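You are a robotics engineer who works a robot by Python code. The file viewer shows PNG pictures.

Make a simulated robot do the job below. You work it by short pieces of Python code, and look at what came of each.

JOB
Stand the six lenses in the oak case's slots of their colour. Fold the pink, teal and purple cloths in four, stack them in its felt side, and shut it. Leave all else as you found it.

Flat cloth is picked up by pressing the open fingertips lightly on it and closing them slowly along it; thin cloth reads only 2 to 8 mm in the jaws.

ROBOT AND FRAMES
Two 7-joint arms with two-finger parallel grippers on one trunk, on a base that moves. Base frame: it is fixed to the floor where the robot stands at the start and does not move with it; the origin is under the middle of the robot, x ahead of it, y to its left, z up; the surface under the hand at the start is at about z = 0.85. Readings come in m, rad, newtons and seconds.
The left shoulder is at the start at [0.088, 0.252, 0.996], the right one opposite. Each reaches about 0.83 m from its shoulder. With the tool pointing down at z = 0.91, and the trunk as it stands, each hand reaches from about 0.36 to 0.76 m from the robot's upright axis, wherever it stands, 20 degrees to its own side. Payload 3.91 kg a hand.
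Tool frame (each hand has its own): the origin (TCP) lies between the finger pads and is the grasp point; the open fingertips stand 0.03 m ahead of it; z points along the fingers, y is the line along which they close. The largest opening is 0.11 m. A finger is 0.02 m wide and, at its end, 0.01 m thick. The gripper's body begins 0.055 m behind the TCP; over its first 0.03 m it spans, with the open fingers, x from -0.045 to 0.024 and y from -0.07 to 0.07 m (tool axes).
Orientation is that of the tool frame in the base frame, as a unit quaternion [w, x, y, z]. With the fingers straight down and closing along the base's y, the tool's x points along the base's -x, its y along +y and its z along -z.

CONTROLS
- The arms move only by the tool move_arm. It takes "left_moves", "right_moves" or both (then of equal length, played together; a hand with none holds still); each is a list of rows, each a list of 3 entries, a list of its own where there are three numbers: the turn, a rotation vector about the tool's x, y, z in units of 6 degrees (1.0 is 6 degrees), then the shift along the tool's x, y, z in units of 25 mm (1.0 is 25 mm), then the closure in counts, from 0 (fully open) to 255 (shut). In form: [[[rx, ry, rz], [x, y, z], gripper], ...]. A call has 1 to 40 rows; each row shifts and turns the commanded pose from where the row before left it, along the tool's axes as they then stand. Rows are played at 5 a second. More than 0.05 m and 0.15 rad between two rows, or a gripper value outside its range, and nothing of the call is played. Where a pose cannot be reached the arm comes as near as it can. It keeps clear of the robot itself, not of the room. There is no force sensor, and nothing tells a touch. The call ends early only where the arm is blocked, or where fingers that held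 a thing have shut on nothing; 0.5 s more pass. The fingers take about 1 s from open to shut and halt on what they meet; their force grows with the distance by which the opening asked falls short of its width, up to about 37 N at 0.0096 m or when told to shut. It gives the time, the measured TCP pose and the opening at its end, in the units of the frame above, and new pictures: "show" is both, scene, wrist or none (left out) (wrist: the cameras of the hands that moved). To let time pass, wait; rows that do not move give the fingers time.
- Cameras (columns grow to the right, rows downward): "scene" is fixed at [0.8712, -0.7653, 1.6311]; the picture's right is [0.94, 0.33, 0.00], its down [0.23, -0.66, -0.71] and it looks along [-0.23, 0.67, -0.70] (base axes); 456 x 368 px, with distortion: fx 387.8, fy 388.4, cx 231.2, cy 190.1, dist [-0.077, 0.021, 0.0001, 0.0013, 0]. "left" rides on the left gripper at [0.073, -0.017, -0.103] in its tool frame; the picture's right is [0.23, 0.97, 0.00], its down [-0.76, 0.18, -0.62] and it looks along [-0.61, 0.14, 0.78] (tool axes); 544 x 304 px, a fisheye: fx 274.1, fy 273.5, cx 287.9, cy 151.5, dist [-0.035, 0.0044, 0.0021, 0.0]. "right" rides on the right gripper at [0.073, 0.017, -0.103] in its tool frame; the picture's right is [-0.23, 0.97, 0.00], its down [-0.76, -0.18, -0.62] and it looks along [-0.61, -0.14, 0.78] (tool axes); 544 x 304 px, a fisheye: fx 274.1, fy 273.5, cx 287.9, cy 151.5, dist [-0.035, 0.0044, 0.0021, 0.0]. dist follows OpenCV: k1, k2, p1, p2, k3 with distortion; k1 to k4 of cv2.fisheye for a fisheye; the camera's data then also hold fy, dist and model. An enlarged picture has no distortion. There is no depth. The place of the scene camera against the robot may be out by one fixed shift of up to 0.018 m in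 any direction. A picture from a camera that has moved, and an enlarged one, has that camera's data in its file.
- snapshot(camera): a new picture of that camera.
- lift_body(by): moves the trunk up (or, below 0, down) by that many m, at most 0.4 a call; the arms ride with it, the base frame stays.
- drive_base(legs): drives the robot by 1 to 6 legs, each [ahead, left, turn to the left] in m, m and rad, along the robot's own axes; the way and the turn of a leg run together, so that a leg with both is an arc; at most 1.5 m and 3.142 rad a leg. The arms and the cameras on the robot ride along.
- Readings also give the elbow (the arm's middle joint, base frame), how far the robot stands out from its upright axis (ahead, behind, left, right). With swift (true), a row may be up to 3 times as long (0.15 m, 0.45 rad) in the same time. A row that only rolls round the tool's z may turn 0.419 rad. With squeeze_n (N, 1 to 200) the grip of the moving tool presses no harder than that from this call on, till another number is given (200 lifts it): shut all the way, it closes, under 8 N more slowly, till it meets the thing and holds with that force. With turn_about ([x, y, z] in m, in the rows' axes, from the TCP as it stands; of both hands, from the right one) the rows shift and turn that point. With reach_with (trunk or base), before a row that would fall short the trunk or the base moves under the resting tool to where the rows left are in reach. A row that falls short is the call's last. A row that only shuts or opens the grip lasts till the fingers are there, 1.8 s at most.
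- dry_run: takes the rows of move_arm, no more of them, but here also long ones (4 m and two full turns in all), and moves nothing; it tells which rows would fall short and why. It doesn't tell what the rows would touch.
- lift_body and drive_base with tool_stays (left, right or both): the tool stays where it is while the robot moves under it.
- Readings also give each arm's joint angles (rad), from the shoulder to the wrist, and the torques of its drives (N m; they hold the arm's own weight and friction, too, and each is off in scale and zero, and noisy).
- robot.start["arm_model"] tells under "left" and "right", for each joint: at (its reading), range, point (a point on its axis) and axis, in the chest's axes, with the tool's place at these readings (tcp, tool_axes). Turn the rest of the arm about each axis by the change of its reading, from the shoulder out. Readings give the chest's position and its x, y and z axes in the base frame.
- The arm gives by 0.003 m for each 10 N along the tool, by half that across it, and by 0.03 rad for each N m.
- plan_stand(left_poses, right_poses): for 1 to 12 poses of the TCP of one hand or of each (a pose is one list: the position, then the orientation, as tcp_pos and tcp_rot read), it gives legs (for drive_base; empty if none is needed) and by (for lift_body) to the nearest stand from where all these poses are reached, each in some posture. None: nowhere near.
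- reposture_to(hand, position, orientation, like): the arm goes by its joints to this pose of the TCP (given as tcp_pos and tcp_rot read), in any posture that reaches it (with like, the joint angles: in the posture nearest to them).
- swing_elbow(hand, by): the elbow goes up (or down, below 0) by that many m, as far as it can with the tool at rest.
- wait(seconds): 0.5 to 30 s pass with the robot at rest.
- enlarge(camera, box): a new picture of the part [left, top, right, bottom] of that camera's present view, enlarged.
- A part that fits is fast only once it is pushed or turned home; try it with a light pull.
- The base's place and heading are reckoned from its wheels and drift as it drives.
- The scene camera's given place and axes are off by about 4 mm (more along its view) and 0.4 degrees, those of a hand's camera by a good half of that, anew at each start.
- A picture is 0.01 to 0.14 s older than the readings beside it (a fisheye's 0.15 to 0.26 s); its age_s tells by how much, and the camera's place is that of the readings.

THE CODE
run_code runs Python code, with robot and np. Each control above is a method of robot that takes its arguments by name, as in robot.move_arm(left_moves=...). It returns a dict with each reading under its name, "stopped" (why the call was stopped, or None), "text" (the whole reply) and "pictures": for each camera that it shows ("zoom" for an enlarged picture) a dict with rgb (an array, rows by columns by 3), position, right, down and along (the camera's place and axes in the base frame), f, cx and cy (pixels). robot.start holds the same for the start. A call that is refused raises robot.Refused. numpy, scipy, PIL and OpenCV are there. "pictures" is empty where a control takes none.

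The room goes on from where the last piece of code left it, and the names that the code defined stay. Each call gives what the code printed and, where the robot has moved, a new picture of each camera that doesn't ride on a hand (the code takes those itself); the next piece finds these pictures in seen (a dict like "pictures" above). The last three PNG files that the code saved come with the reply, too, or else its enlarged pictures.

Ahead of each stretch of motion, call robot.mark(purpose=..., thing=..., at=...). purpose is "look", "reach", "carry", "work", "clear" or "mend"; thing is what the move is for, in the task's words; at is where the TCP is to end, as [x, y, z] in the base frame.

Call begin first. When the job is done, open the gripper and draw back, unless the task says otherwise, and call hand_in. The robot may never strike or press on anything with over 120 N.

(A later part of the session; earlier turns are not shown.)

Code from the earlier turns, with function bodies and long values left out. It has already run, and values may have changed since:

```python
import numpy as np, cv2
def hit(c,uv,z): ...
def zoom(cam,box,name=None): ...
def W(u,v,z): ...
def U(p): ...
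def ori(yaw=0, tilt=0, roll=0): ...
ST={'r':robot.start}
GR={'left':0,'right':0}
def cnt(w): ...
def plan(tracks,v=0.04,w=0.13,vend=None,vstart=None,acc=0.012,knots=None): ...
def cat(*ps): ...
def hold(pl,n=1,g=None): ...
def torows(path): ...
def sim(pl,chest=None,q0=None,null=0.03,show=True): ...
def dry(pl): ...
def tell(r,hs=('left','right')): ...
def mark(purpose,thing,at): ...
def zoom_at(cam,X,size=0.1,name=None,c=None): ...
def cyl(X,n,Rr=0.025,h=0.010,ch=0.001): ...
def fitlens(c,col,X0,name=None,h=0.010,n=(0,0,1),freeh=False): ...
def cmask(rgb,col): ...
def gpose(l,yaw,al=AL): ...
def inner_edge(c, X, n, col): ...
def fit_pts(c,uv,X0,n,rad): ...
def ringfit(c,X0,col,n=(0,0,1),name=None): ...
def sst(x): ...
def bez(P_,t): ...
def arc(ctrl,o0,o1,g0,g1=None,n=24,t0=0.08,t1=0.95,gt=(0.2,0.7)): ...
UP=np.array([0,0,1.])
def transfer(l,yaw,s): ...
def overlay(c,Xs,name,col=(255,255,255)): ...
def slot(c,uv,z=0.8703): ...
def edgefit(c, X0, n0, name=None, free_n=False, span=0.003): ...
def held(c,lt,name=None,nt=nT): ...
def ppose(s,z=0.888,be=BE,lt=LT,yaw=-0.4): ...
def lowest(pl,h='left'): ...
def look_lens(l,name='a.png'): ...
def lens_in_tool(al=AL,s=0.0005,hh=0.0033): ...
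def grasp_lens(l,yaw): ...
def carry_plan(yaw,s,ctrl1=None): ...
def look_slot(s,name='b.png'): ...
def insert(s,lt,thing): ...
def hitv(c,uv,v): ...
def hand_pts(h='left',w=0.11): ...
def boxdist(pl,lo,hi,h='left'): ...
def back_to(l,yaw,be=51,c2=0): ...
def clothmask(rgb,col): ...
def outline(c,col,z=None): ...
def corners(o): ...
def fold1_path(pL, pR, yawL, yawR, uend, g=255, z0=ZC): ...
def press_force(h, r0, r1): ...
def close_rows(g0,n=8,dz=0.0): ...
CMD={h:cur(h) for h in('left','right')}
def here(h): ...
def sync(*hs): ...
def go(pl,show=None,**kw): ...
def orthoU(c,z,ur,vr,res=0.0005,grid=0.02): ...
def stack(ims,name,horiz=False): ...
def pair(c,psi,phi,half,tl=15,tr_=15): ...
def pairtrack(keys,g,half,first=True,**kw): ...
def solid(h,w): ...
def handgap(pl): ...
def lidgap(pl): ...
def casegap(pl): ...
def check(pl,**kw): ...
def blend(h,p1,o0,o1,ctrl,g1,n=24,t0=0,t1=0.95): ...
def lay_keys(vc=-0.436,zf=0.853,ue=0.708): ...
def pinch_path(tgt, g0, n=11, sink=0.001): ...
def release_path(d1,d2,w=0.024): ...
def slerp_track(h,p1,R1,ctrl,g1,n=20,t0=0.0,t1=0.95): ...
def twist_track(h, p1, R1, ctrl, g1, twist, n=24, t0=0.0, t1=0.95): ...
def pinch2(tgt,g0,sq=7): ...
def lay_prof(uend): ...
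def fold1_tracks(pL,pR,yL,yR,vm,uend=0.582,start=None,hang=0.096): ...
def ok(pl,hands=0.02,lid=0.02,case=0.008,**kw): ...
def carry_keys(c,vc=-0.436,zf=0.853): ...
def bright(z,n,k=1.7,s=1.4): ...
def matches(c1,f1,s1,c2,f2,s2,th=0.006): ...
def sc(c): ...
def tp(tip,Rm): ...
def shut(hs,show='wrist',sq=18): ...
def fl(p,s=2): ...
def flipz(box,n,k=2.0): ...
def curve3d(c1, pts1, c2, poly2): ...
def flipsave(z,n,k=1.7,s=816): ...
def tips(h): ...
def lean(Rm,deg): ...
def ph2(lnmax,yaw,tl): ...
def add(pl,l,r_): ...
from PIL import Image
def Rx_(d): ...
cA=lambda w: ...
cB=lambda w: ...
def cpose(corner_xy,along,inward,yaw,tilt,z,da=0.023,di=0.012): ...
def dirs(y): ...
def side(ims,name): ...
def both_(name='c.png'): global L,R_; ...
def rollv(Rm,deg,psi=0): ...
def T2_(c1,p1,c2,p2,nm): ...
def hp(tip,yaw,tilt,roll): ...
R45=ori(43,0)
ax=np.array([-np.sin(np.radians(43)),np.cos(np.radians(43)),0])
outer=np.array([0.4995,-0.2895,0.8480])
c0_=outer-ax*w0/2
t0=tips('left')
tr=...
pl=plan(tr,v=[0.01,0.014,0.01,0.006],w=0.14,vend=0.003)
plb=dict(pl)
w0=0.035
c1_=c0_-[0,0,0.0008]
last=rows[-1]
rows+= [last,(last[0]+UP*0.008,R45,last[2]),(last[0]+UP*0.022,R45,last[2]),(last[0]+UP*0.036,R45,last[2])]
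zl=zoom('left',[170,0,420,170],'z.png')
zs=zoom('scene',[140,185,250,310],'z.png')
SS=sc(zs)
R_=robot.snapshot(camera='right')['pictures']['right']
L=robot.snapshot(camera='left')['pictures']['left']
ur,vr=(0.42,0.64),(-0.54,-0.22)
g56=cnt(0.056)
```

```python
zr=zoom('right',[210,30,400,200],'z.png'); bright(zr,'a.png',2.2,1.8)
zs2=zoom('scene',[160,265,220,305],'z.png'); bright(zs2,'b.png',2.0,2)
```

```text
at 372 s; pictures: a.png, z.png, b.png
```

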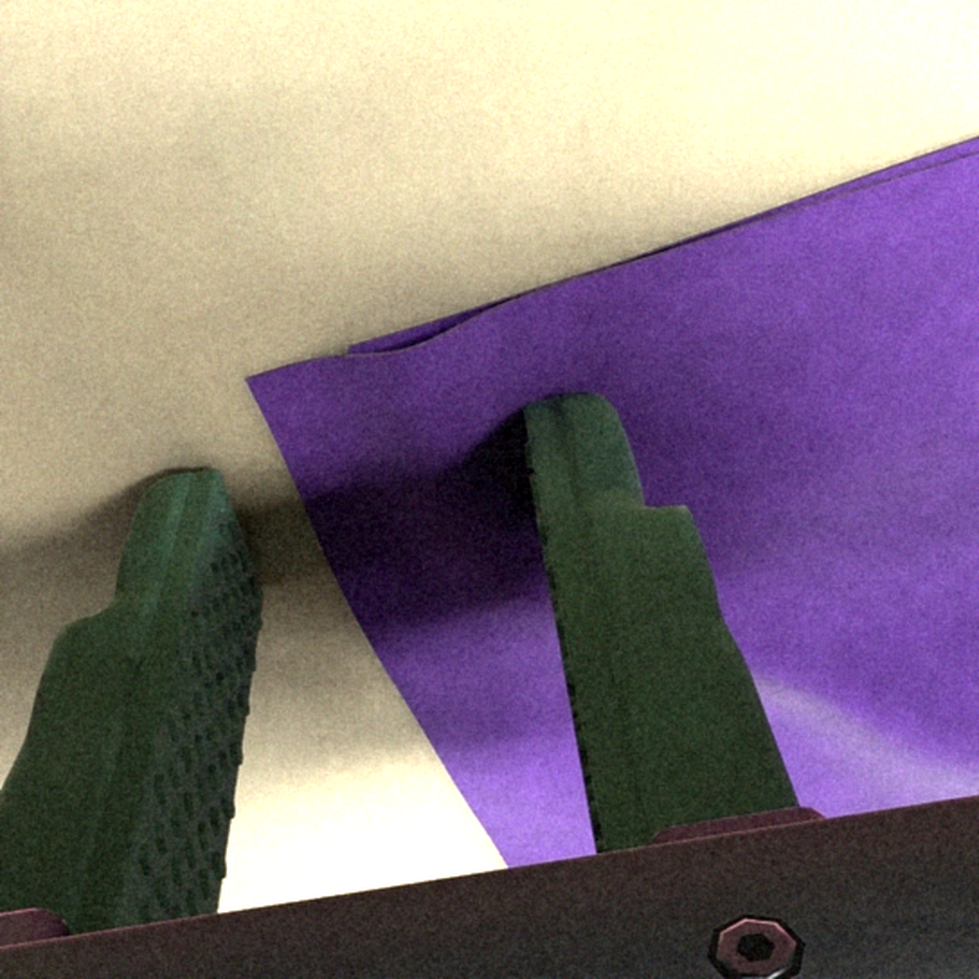

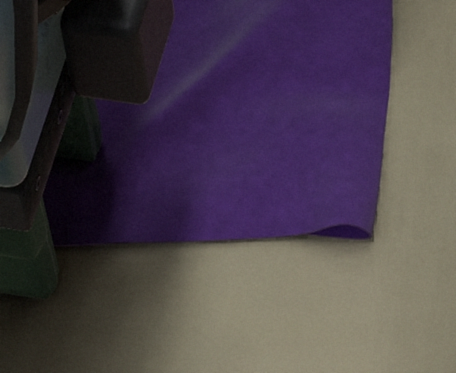

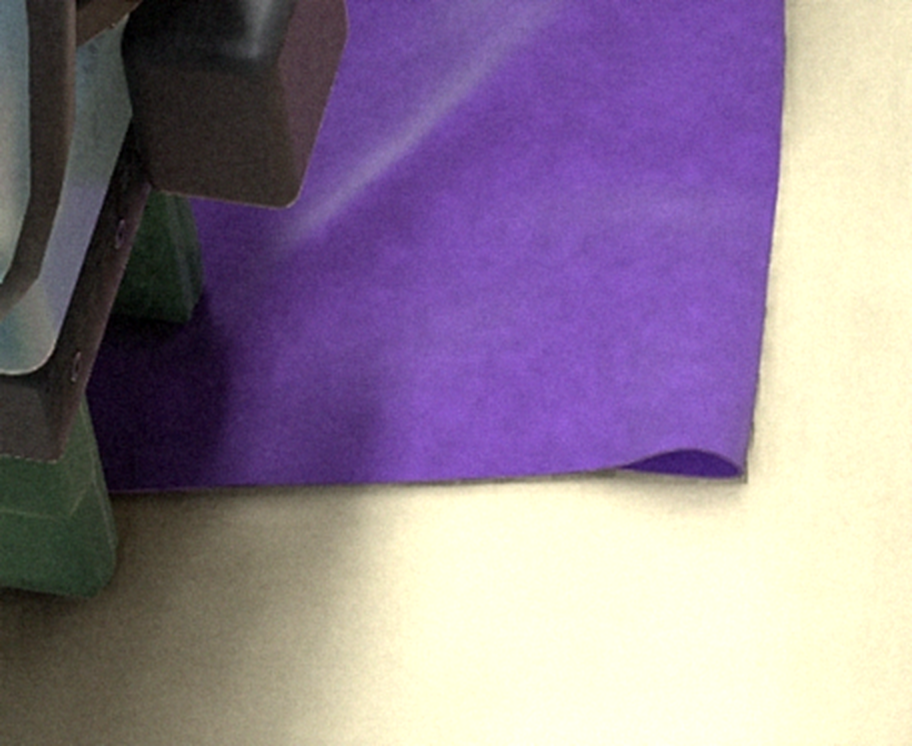

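```python
zl2=zoom('left',[235,55,345,150],'z.png')
def enh(z,name,s=1000,k=330):
    a=z['rgb'].astype(float); gch=a[...,0]+a[...,2]; bl=cv2.GaussianBlur(gch,(0,0),30); o=np.clip(128+(cv2.GaussianBlur(gch,(0,0),1.2)/bl-1)*k,0,255).astype('u1')
    Image.fromarray(o).resize((s,s),Image.LANCZOS).save(name)
enh(zl2,'a.png')
o=orthoU(zl2,0.851,(0.445,0.545),(-0.32,-0.23),0.0001,grid=0.01); Image.fromarray(np.clip(np.array(o)*2.2,0,255).astype('u1')).save('b.png')
```

```text
at 372 s; pictures: z.png, a.png, b.png
```

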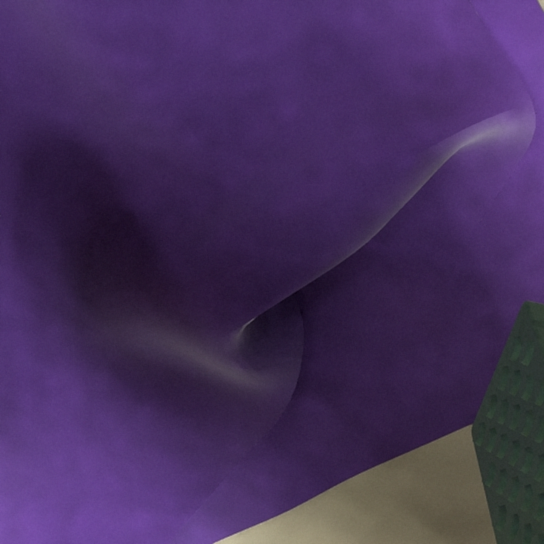

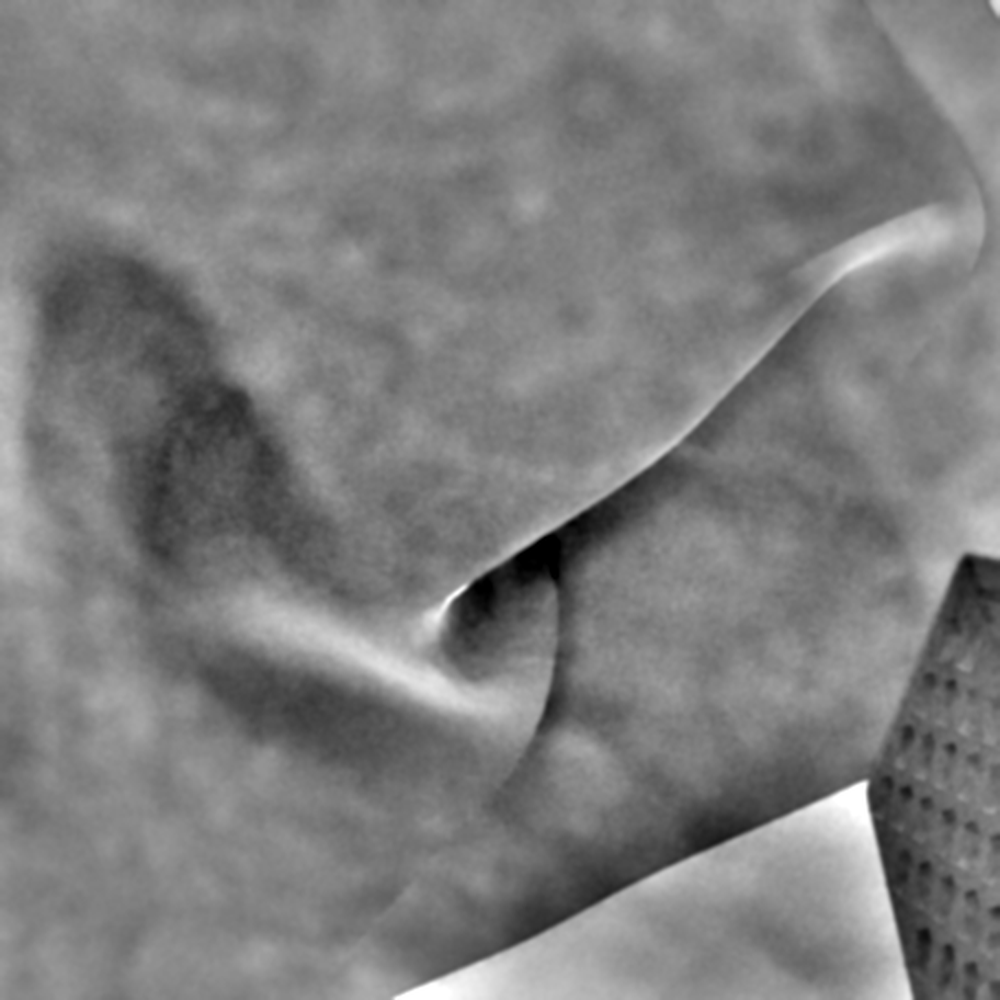

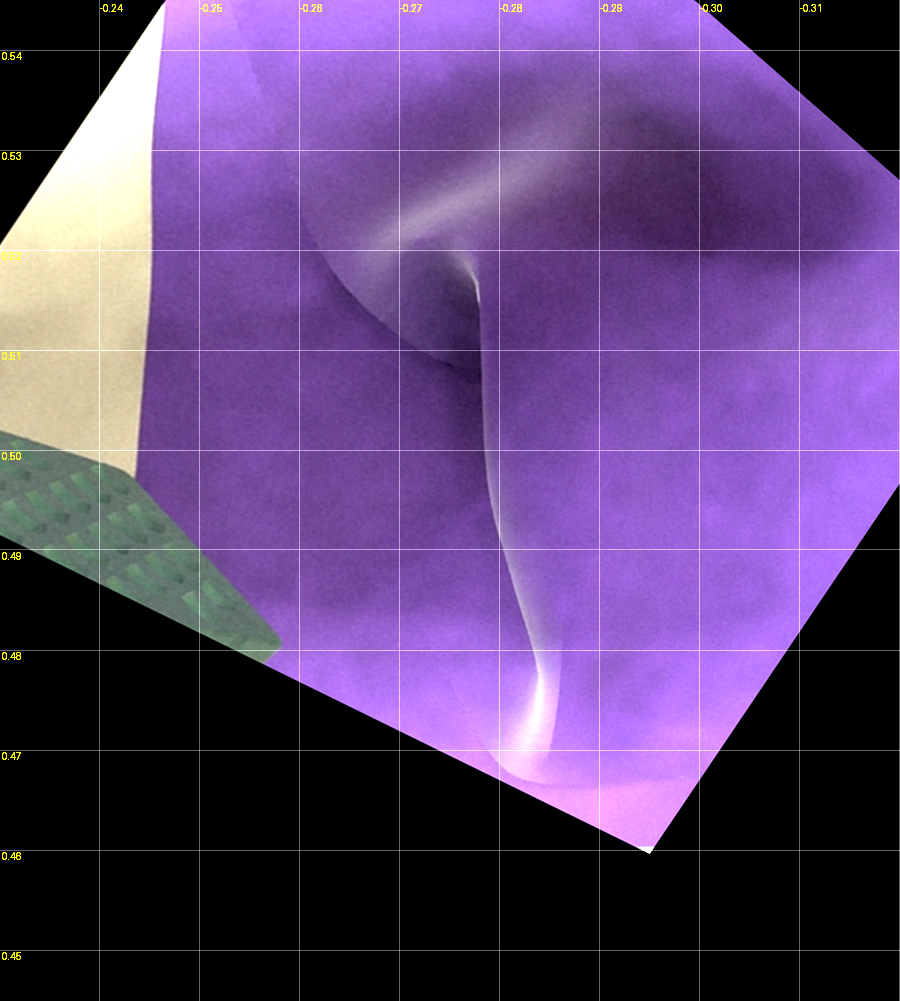

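```python
HF=0.033; PK2={'tl':21,'tr_':21}
cP=np.array([0.5245,-0.365,0.8475]); PSI=-88
P_=pair(cP,PSI,0,HF,**PK2)
hvL=P_['left'][0]+UP*0.035; hvR=P_['right'][0]+UP*0.035
trL=twist_track('left',hvL,P_['left'][1],[CMD['left'][0]+W(0.02,0.01,0.035),hvL+W(0.025,0.04,0.05),hvL+W(0.004,0,0.02)],g56,139,t1=0.85)
pl_l=plan({'left':trL},v=0.03,w=0.14); n=len(pl_l['left'])
pr0=CMD['right'][0]
trR=slerp_track('right',hvR,P_['right'][1],[pr0+UP*0.06,pr0+W(-0.02,0.02,0.06),hvR+W(-0.012,-0.03,0.02)],g56,n=n-1,t0=0.15,t1=0.85)
# ease the right hand so it arrives with the left
idx=[int(round((n-1)*sst(i/(n-1))*0.5+i*0.5)) for i in range(n)]
trR2=slerp_track('right',hvR,P_['right'][1],[pr0+UP*0.06,pr0+W(-0.02,0.02,0.06),hvR+W(-0.012,-0.03,0.02)],g56,n=400,t0=0.15,t1=0.85)
rowsR=[trR2[int(round(400*(0.5*sst(i/(n-1))+0.5*i/(n-1))))] for i in range(n)]
pl={'left':pl_l['left'],'right':rowsR}
dn={h:[pl[h][-1],(*P_[h],g56)] for h in pl}
good=ok(cat(pl,plan(dn,v=0.02)),hands=0.015); print(n,good,handgap(pl).round(3))
```

```text
left n 23 maxerr 0.0 min elbow z 1.11 min margin 0.29 q [ 2.16  0.21 -1.8   1.3  -1.13  1.56  1.07]
right n 23 maxerr 0.0 min elbow z 1.118 min margin 0.45 q [ 2.18  0.13 -1.77  1.92  1.22 -1.44  1.81]
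gaps: hands 0.012 lid 0.167 case 0.052
DRY 23 rows: every row is in reach
21 False [0.053 0.051 0.045 0.036 0.026 0.02  0.024 0.025 0.018 0.018 0.012 0.015 0.019 0.016 0.024 0.032 0.037 0.038 0.037 0.034 0.029]
at 372 s; pictures: scene
```

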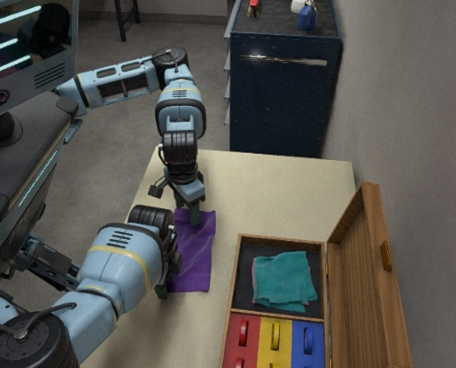

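```python
trL=twist_track('left',hvL,P_['left'][1],[CMD['left'][0]+W(0.03,0.03,0.035),hvL+W(0.035,0.055,0.05),hvL+W(0.006,0,0.02)],g56,139,t1=0.85)
pl_l=plan({'left':trL},v=0.03,w=0.14); n=len(pl_l['left'])
trR2=slerp_track('right',hvR,P_['right'][1],[pr0+UP*0.05,pr0+W(-0.025,-0.01,0.05),hvR+W(-0.015,-0.05,0.02)],g56,n=400,t0=0.15,t1=0.85)
rowsR=[trR2[int(round(400*(0.5*sst(i/(n-1))+0.5*i/(n-1))))] for i in range(n)]
pl={'left':pl_l['left'],'right':rowsR}
dn={h:[pl[h][-1],(*P_[h],g56)] for h in pl}
good=ok(cat(pl,plan(dn,v=0.02)),hands=0.018); print(n,good,handgap(pl).round(3))
if good:
    mark('reach','purple cloth',P_['left'][0])
    r=go(pl)
    both_()
    zl=zoom('left',[60,0,520,120],'z.png'); zr=zoom('right',[60,0,520,120],'z.png')
    ur,vr=(0.42,0.66),(-0.53,-0.21)
    o1=draw_pads(draw_pads(orthoU(L,0.85,ur,vr,0.0005),'left',P_['left'],0.056,ur,vr,0.0005),'right',P_['right'],0.056,ur,vr,0.0005)
    o2=draw_pads(draw_pads(orthoU(R_,0.85,ur,vr,0.0005),'left',P_['left'],0.056,ur,vr,0.0005),'right',P_['right'],0.056,ur,vr,0.0005)
    side([o1,o2],'a.png'); both_()
```

```text
left n 23 maxerr 0.0 min elbow z 1.11 min margin 0.29 q [ 2.16  0.21 -1.79  1.3  -1.13  1.56  1.07]
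right n 23 maxerr 0.0 min elbow z 1.117 min margin 0.4 q [ 2.18  0.13 -1.77  1.92  1.22 -1.45  1.81]
gaps: hands 0.029 lid 0.167 case 0.052
DRY 23 rows: every row is in reach
21 True [0.053 0.052 0.049 0.045 0.039 0.037 0.043 0.05  0.045 0.044 0.039 0.038 0.038 0.037 0.035 0.041 0.041 0.042 0.04  0.036 0.029]
left uvz [ 0.5593 -0.3639  0.9139] w 0.058 elbow [ 0.45 -0.11  1.13] q [ 2.22  0.21 -1.79  1.3  -1.07  1.6   1.08]
right uvz [ 0.4908 -0.3662  0.9141] w 0.0561 elbow [ 0.45 -0.66  1.17] q [ 2.35  0.11 -1.81  1.92  1.37 -1.36  1.82]
t 376.1 stopped None
 err left [ 0.0005 -0.0001 -0.0002] [ 0.24  0.02 -0.03]
 err right [0.0007 0.     0.    ] [ 0.03  0.01 -0.22]
at 376 s; pictures: scene, z.png, a.png, c.png
```

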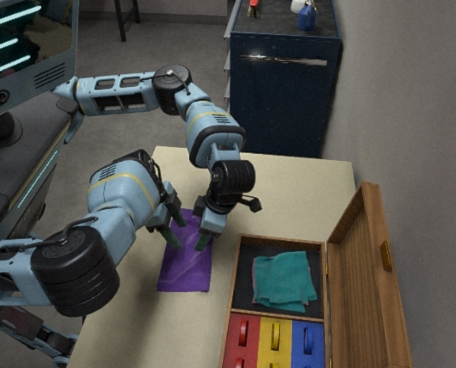

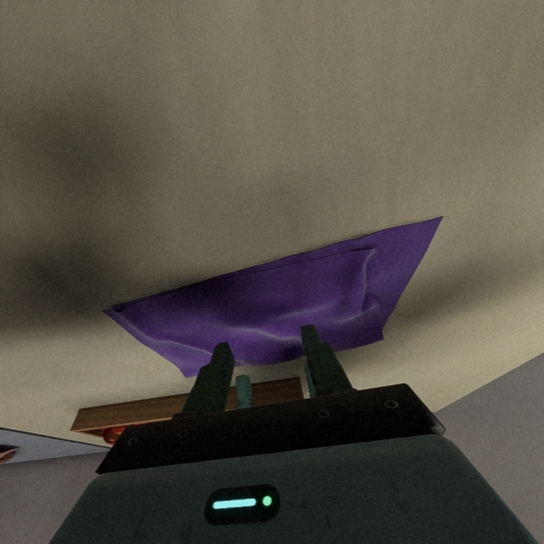

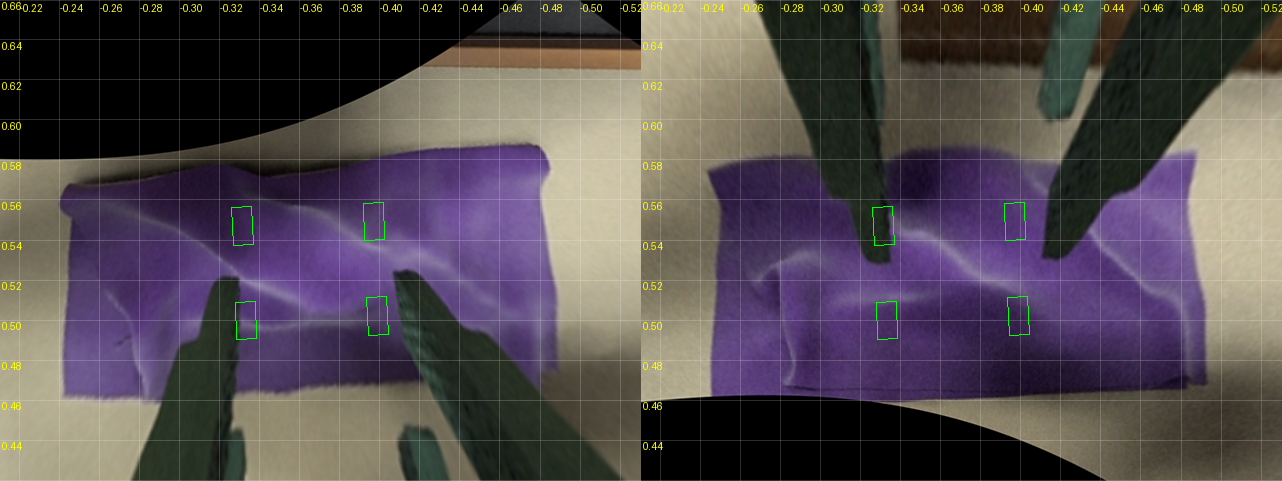

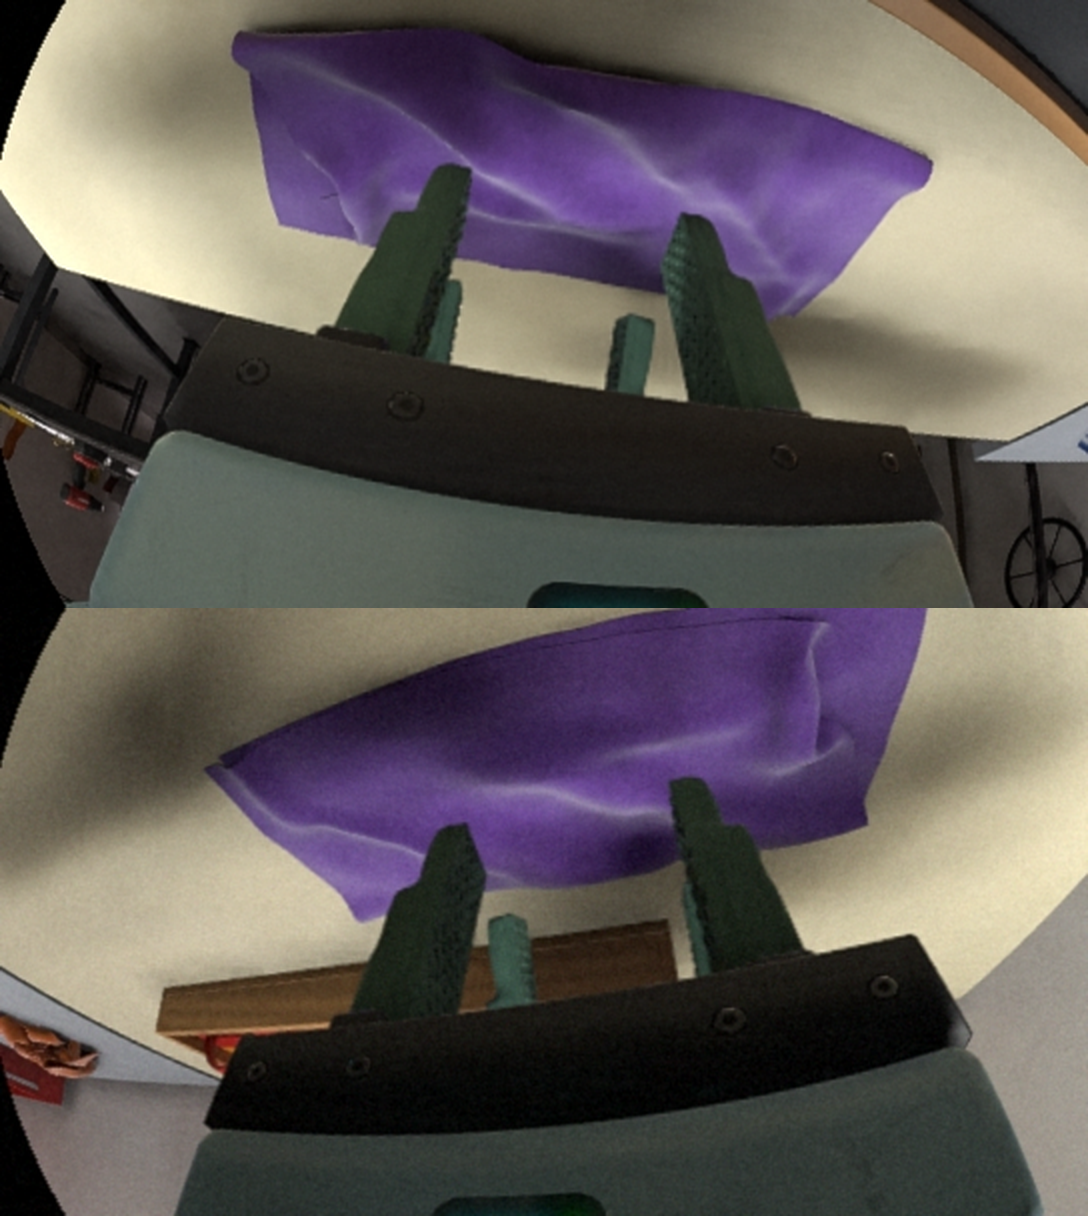

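```python
cP=np.array([0.5225,-0.365,0.8472])
P_=pair(cP,PSI,0,HF,**PK2)
tgt={'left':(P_['left'][0],P_['left'][1]),'right':(P_['right'][0]-UP*0.0008,P_['right'][1])}
r=pinch2(tgt,g56)
both_()
```

```text
left uvz [ 0.5573 -0.3639  0.8805] w 0.055 elbow [ 0.45 -0.11  1.12] q [ 2.18  0.21 -1.83  1.3  -1.1   1.53  1.06]
right uvz [ 0.4882 -0.3664  0.879 ] w 0.0561 elbow [ 0.45 -0.66  1.15] q [ 2.3   0.1  -1.88  1.93  1.29 -1.32  1.86]
t 377.5 stopped None
 err left [ 0.0004 -0.0001  0.0017] [-0.14 -0.02 -0.19]
 err right [ 0.0001 -0.0002  0.001 ] [ 0.15 -0.09 -0.2 ]
left force [-0.9  1.1  5.2]
right force [2.3 1.7 0.5]
at 378 s; pictures: scene, c.png
```

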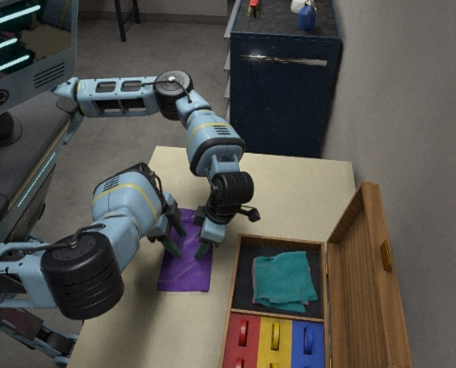

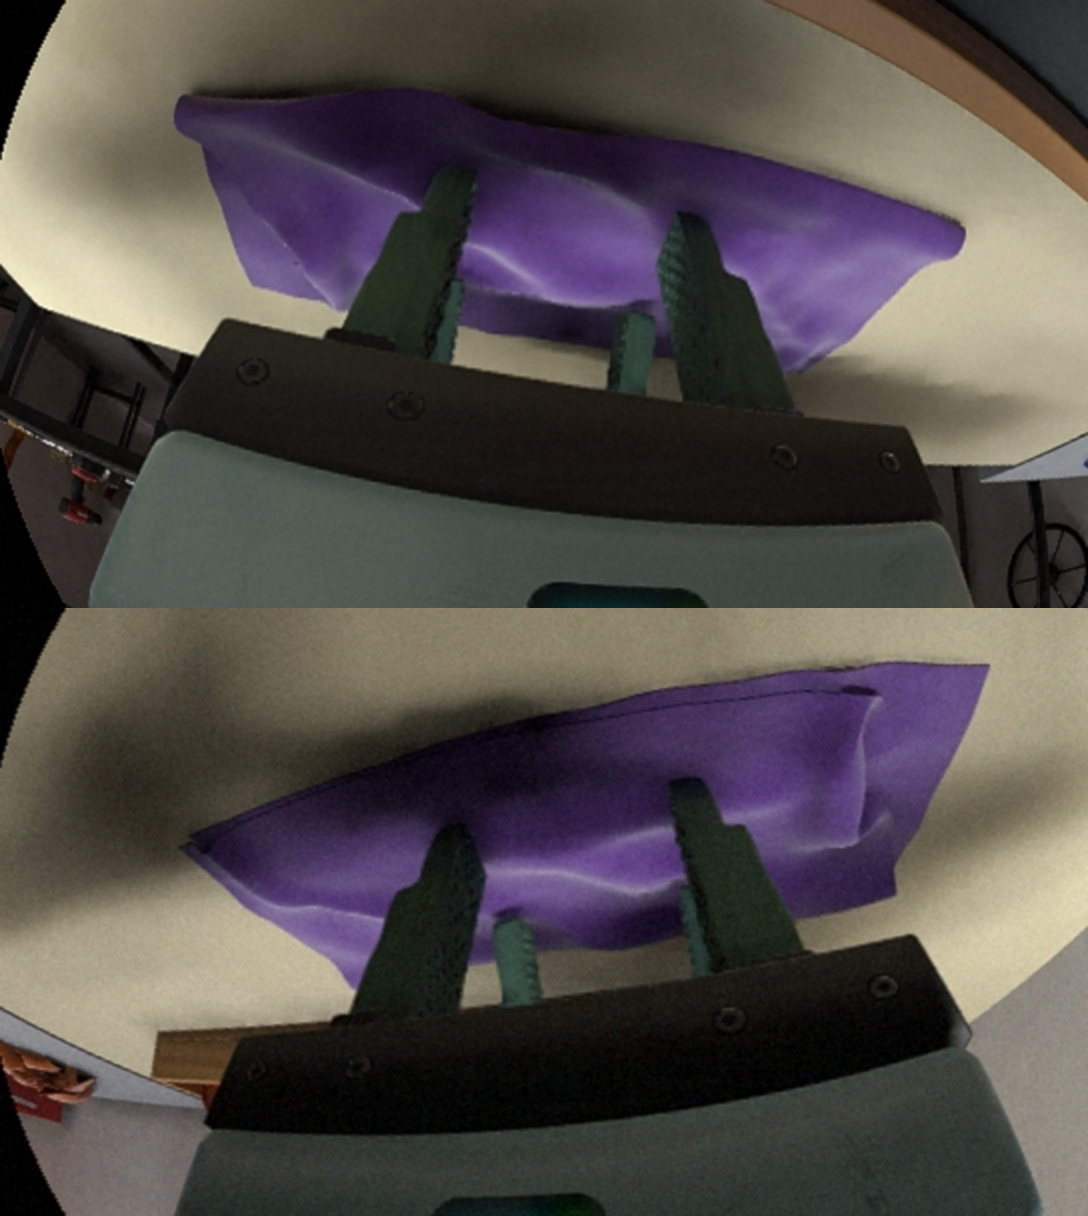

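```python
mark('work','purple cloth',tgt['left'][0])
pl={'left':[here('left'),(tgt['left'][0],tgt['left'][1],g56),(tgt['left'][0],tgt['left'][1],255)],'right':[here('right'),(tgt['right'][0]-UP*0.001,tgt['right'][1],g56),(tgt['right'][0]-UP*0.001,tgt['right'][1],255)]}
r=go(pl,squeeze_n=7)
r=go(hold({h:[here(h)] for h in ('left','right')},1,255),squeeze_n=18)
both_()
zl=zoom('left',[200,30,380,170],'z.png'); zr=zoom('right',[190,30,370,170],'z.png')
bright(zl,'a.png',1.8,1.5); bright(zr,'b.png',1.8,1.5); both_()
```

```text
left uvz [ 0.5575 -0.3643  0.8804] w 0.0094 elbow [ 0.45 -0.11  1.12] q [ 2.18  0.21 -1.83  1.3  -1.1   1.54  1.06]
right uvz [ 0.488  -0.366   0.8789] w 0.0023 elbow [ 0.45 -0.66  1.15] q [ 2.3   0.09 -1.87  1.92  1.29 -1.33  1.87]
t 381.6 stopped None
 err left [ 0.0006 -0.0005  0.0016] [-0.12 -0.14 -0.19]
 err right [-0.0001  0.0002  0.0019] [ 0.2  -0.31 -0.31]
left uvz [ 0.5578 -0.3644  0.8802] w 0.0083 elbow [ 0.45 -0.11  1.12] q [ 2.18  0.21 -1.83  1.3  -1.1   1.54  1.06]
right uvz [ 0.4882 -0.3661  0.8789] w 0.0025 elbow [ 0.45 -0.66  1.15] q [ 2.29  0.1  -1.87  1.92  1.3  -1.32  1.85]
t 382.1 stopped None
 err left [ 0.0009 -0.0006  0.0014] [-0.01 -0.12 -0.21]
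 err right [0.0001 0.0001 0.0019] [0.08 0.02 0.14]
at 382 s; pictures: scene, a.png, b.png, c.png
```

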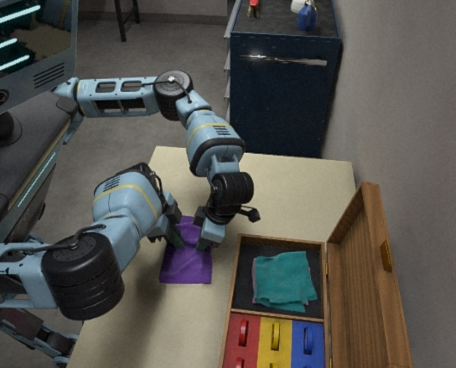

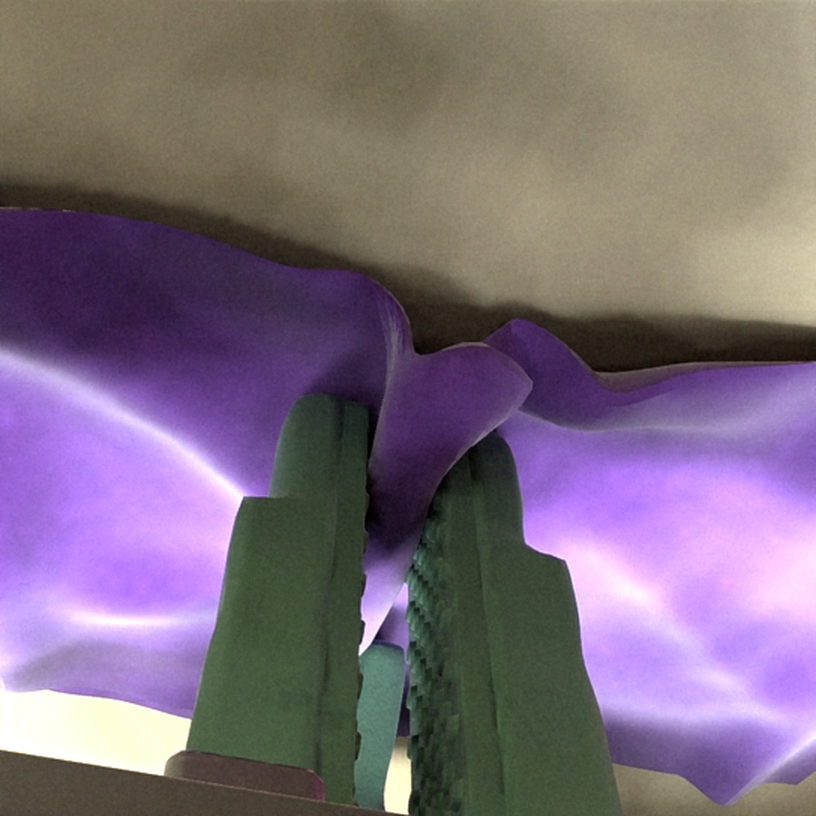

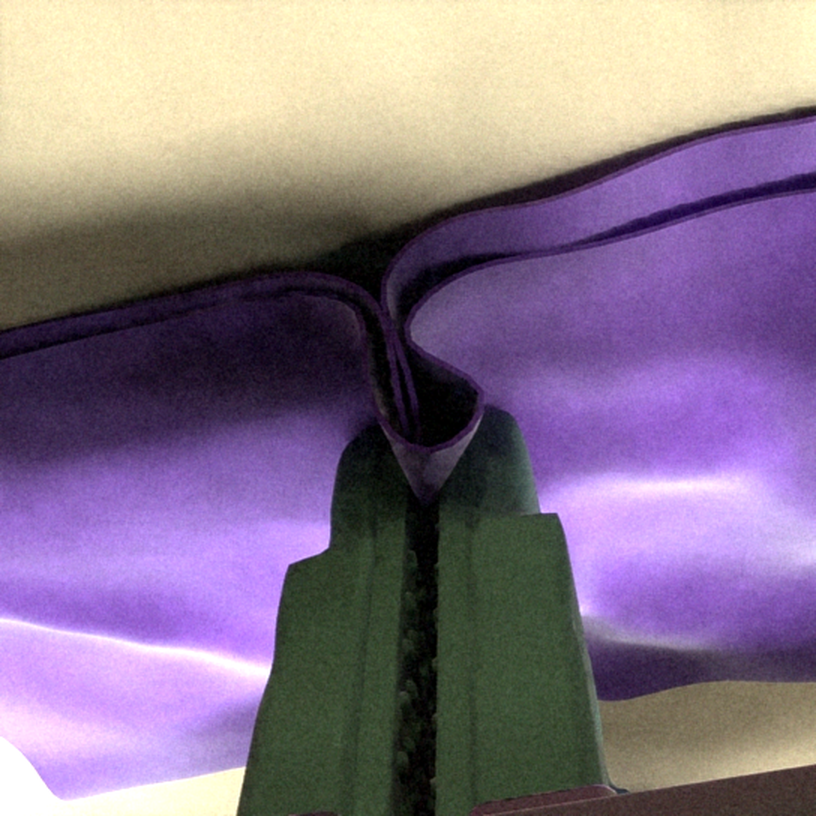

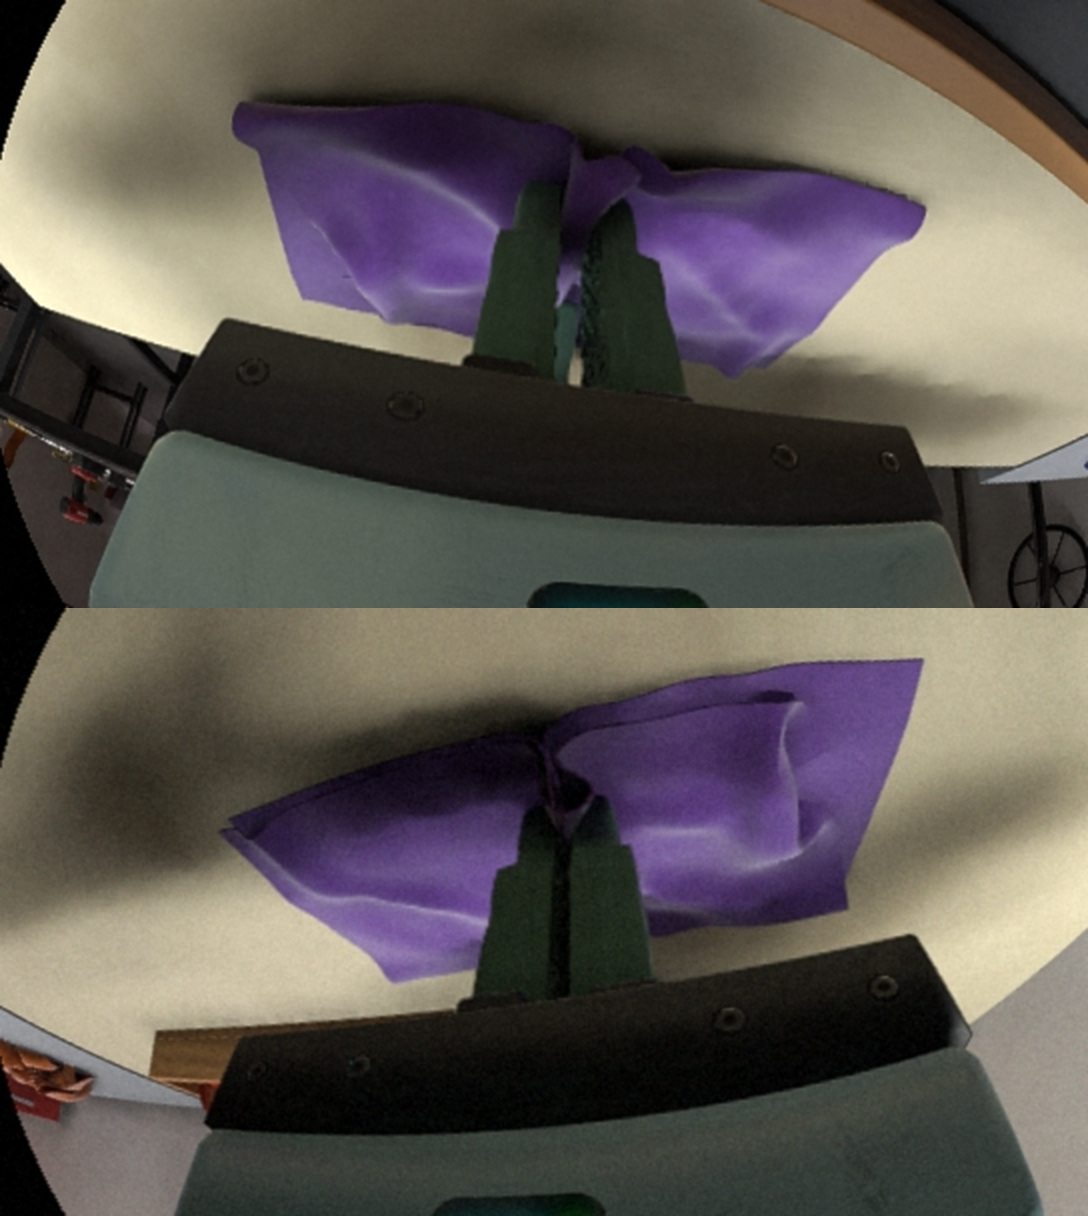

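```python
VC=-0.437; ZF=0.871
ck=carry_keys(cP,VC,ZF)
ck[0]=((cP[0],cP[1],0.895),PSI,0); ck[1]=((cP[0]+0.005,cP[1]-0.005,0.965),-81,0)
print(ck)
pl=plan(pairtrack(ck[:2],255,HF,**PK2),v=[0.012,0.018])
lk=[((0.704+0.094,VC,ZF+0.092),0,33),((0.704+0.066,VC,ZF+0.065),0,31),((0.704+0.036,VC,ZF+0.038),0,28),((0.704+0.012,VC,ZF+0.017),0,25),((0.704,VC,ZF+0.008),0,24)]
full=plan(pairtrack(ck+lk,255,HF,**PK2),v=0.025,w=0.11)
good=ok(full,hands=0.015,lid=0.01,case=0.006); print(good)
if good:
    mark('carry','purple cloth',full['left'][-1][0])
    r=go(pl)
    zl=zoom('left',[130,0,450,170],'z.png'); zr=zoom('right',[120,0,440,170],'z.png'); zs=zoom('scene',[150,185,235,285],'z.png')
    bright(zl,'a.png',1.8,1.6); bright(zr,'b.png',1.8,1.6); bright(zs,'c.png',1.8,2)
```

```text
[((np.float64(0.5225), np.float64(-0.365), 0.895), -88, 0), ((np.float64(0.5275), np.float64(-0.37), 0.965), -81, 0), ((0.6, np.float64(-0.4046), 1.005), -55, 3), ((0.68, -0.437, 1.015), -22, 14), ((0.76, -0.437, 1.01), -3, 27), ((0.81, -0.437, 0.993), 0, 33)]
left n 28 maxerr 0.0 min elbow z 1.12 min margin 0.34 q [ 2.19  0.3  -1.8   1.4  -1.66  0.88  2.66]
right n 28 maxerr 0.0 min elbow z 1.069 min margin 0.51 q [ 2.    0.48 -1.51  1.5   1.33 -1.05 -0.6 ]
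gaps: hands 0.029 lid 0.05 case 0.033
DRY 28 rows: every row is in reach
True
left uvz [ 0.5622 -0.3643  0.9965] w 0.0083 elbow [ 0.44 -0.11  1.17] q [ 2.34  0.23 -1.73  1.27 -0.97  1.68  1.2 ]
right uvz [ 0.494  -0.3748  0.9966] w 0.0025 elbow [ 0.43 -0.69  1.21] q [ 2.47  0.19 -1.69  1.93  1.53 -1.4   1.6 ]
t 384.4 stopped None
 err left [ 0.0007  0.0003 -0.0001] [-0.1  -0.06 -0.01]
 err right [0.0005 0.0006 0.    ] [-0.09 -0.08 -0.17]
at 386 s; pictures: scene, a.png, b.png, c.png
```

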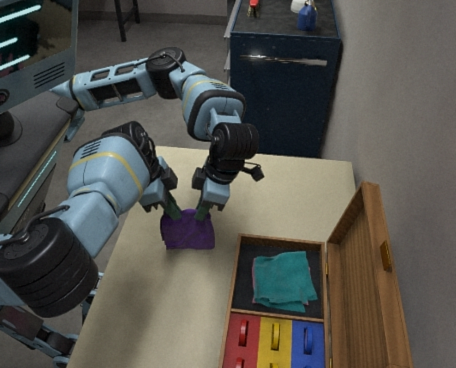

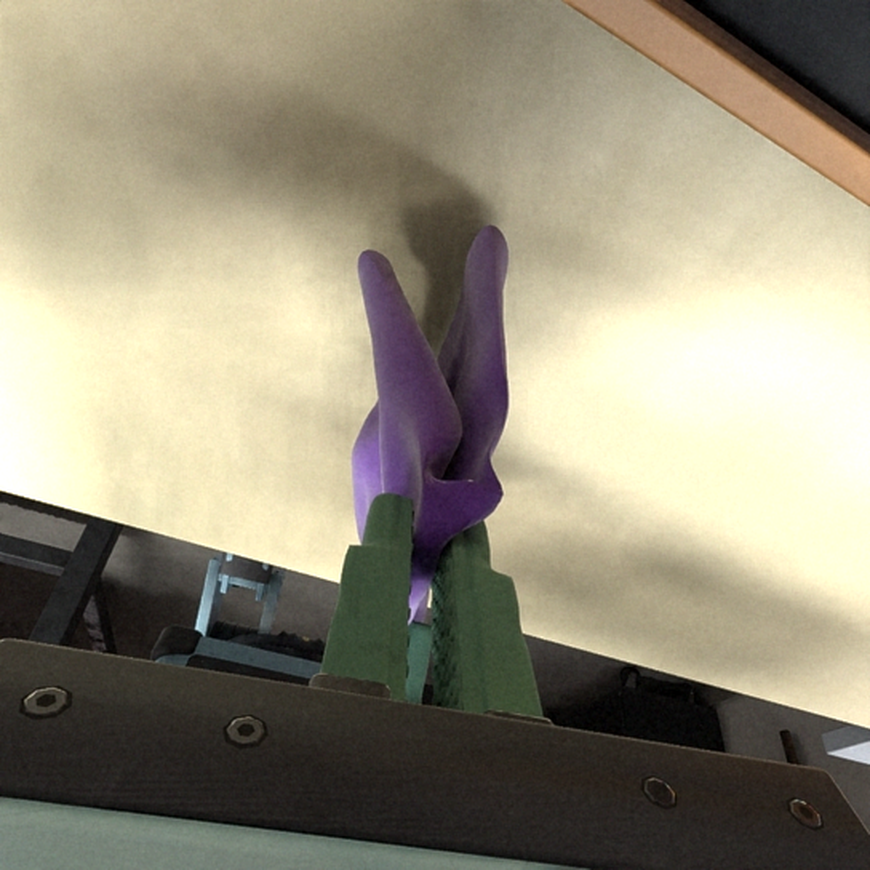

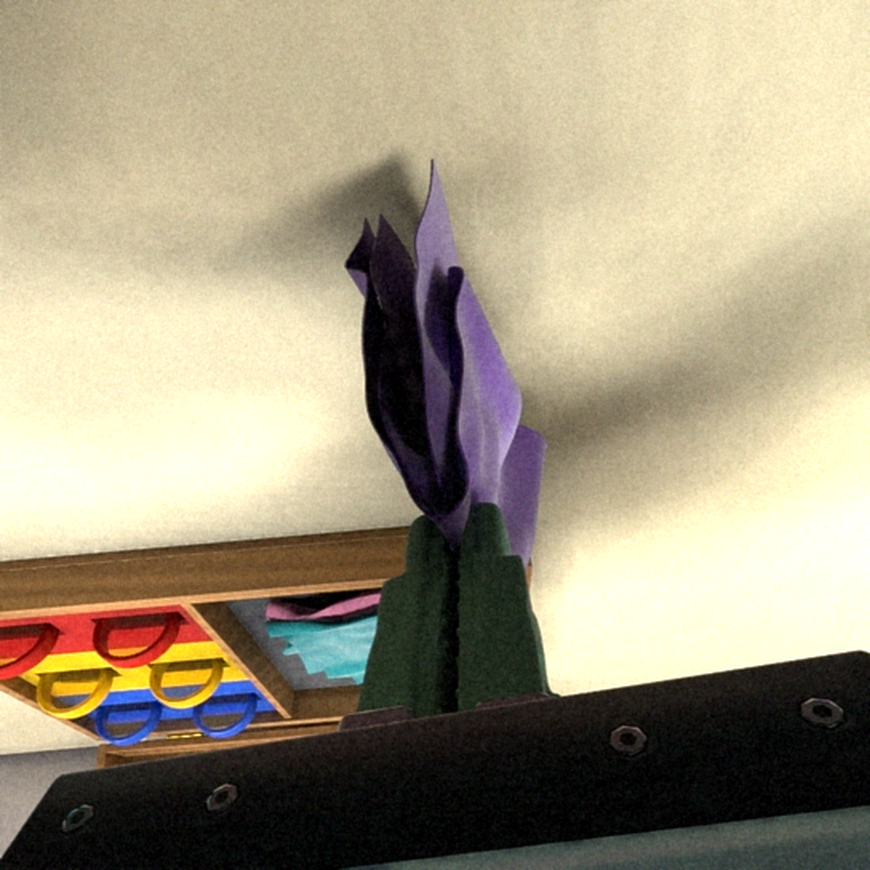

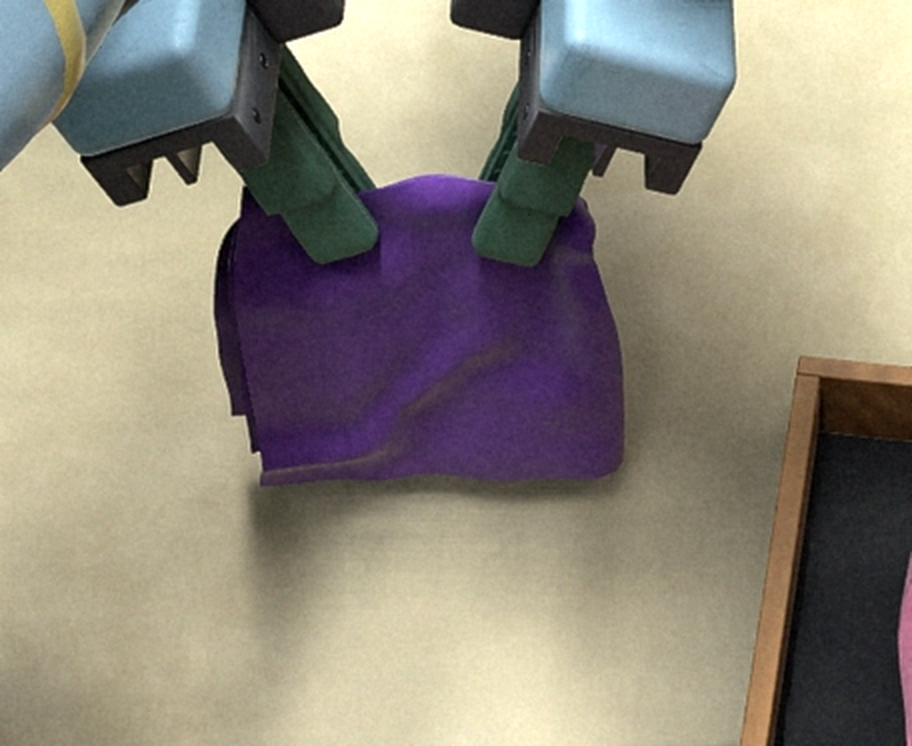

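```python
ck2=ck[2:-1]+[((0.806,VC,ZF+0.120),0,33)]
pl=plan(pairtrack(ck2,255,HF,**PK2),v=0.026,w=0.11)
if ok(pl,hands=0.015,lid=0.01,case=0.006):
    r=go(pl)
    zl=zoom('left',[100,0,480,170],'z.png'); zr=zoom('right',[90,0,470,170],'z.png'); zs=zoom('scene',[220,200,350,330],'z.png')
    bright(zl,'a.png',1.8,1.6); bright(zr,'b.png',1.8,1.6); bright(zs,'c.png',1.8,2)
```

```text
left n 17 maxerr 0.0 min elbow z 1.151 min margin 0.32 q [ 2.27  0.12 -1.69  0.91 -1.5   0.94  2.27]
right n 17 maxerr 0.0 min elbow z 1.123 min margin 0.5 q [ 2.17  0.3  -1.47  1.04  1.47 -1.05 -0.91]
gaps: hands 0.029 lid 0.052 case 0.112
DRY 17 rows: every row is in reach
left uvz [ 0.7891 -0.4031  1.0173] w 0.0028 elbow [ 0.45 -0.15  1.18] q [ 2.39  0.09 -1.95  0.9  -1.23  0.83  2.24]
right uvz [ 0.7891 -0.4715  1.0163] w 0.0025 elbow [ 0.45 -0.73  1.13] q [ 2.21  0.3  -1.55  1.04  1.54 -1.   -0.9 ]
t 390.8 stopped None
 err left [ 0.0003 -0.0006 -0.0002] [ 0.27  0.12 -0.06]
 err right [ 0.0003 -0.     -0.0012] [ 0.05 -0.02 -0.08]
at 392 s; pictures: scene, a.png, b.png, c.png
```

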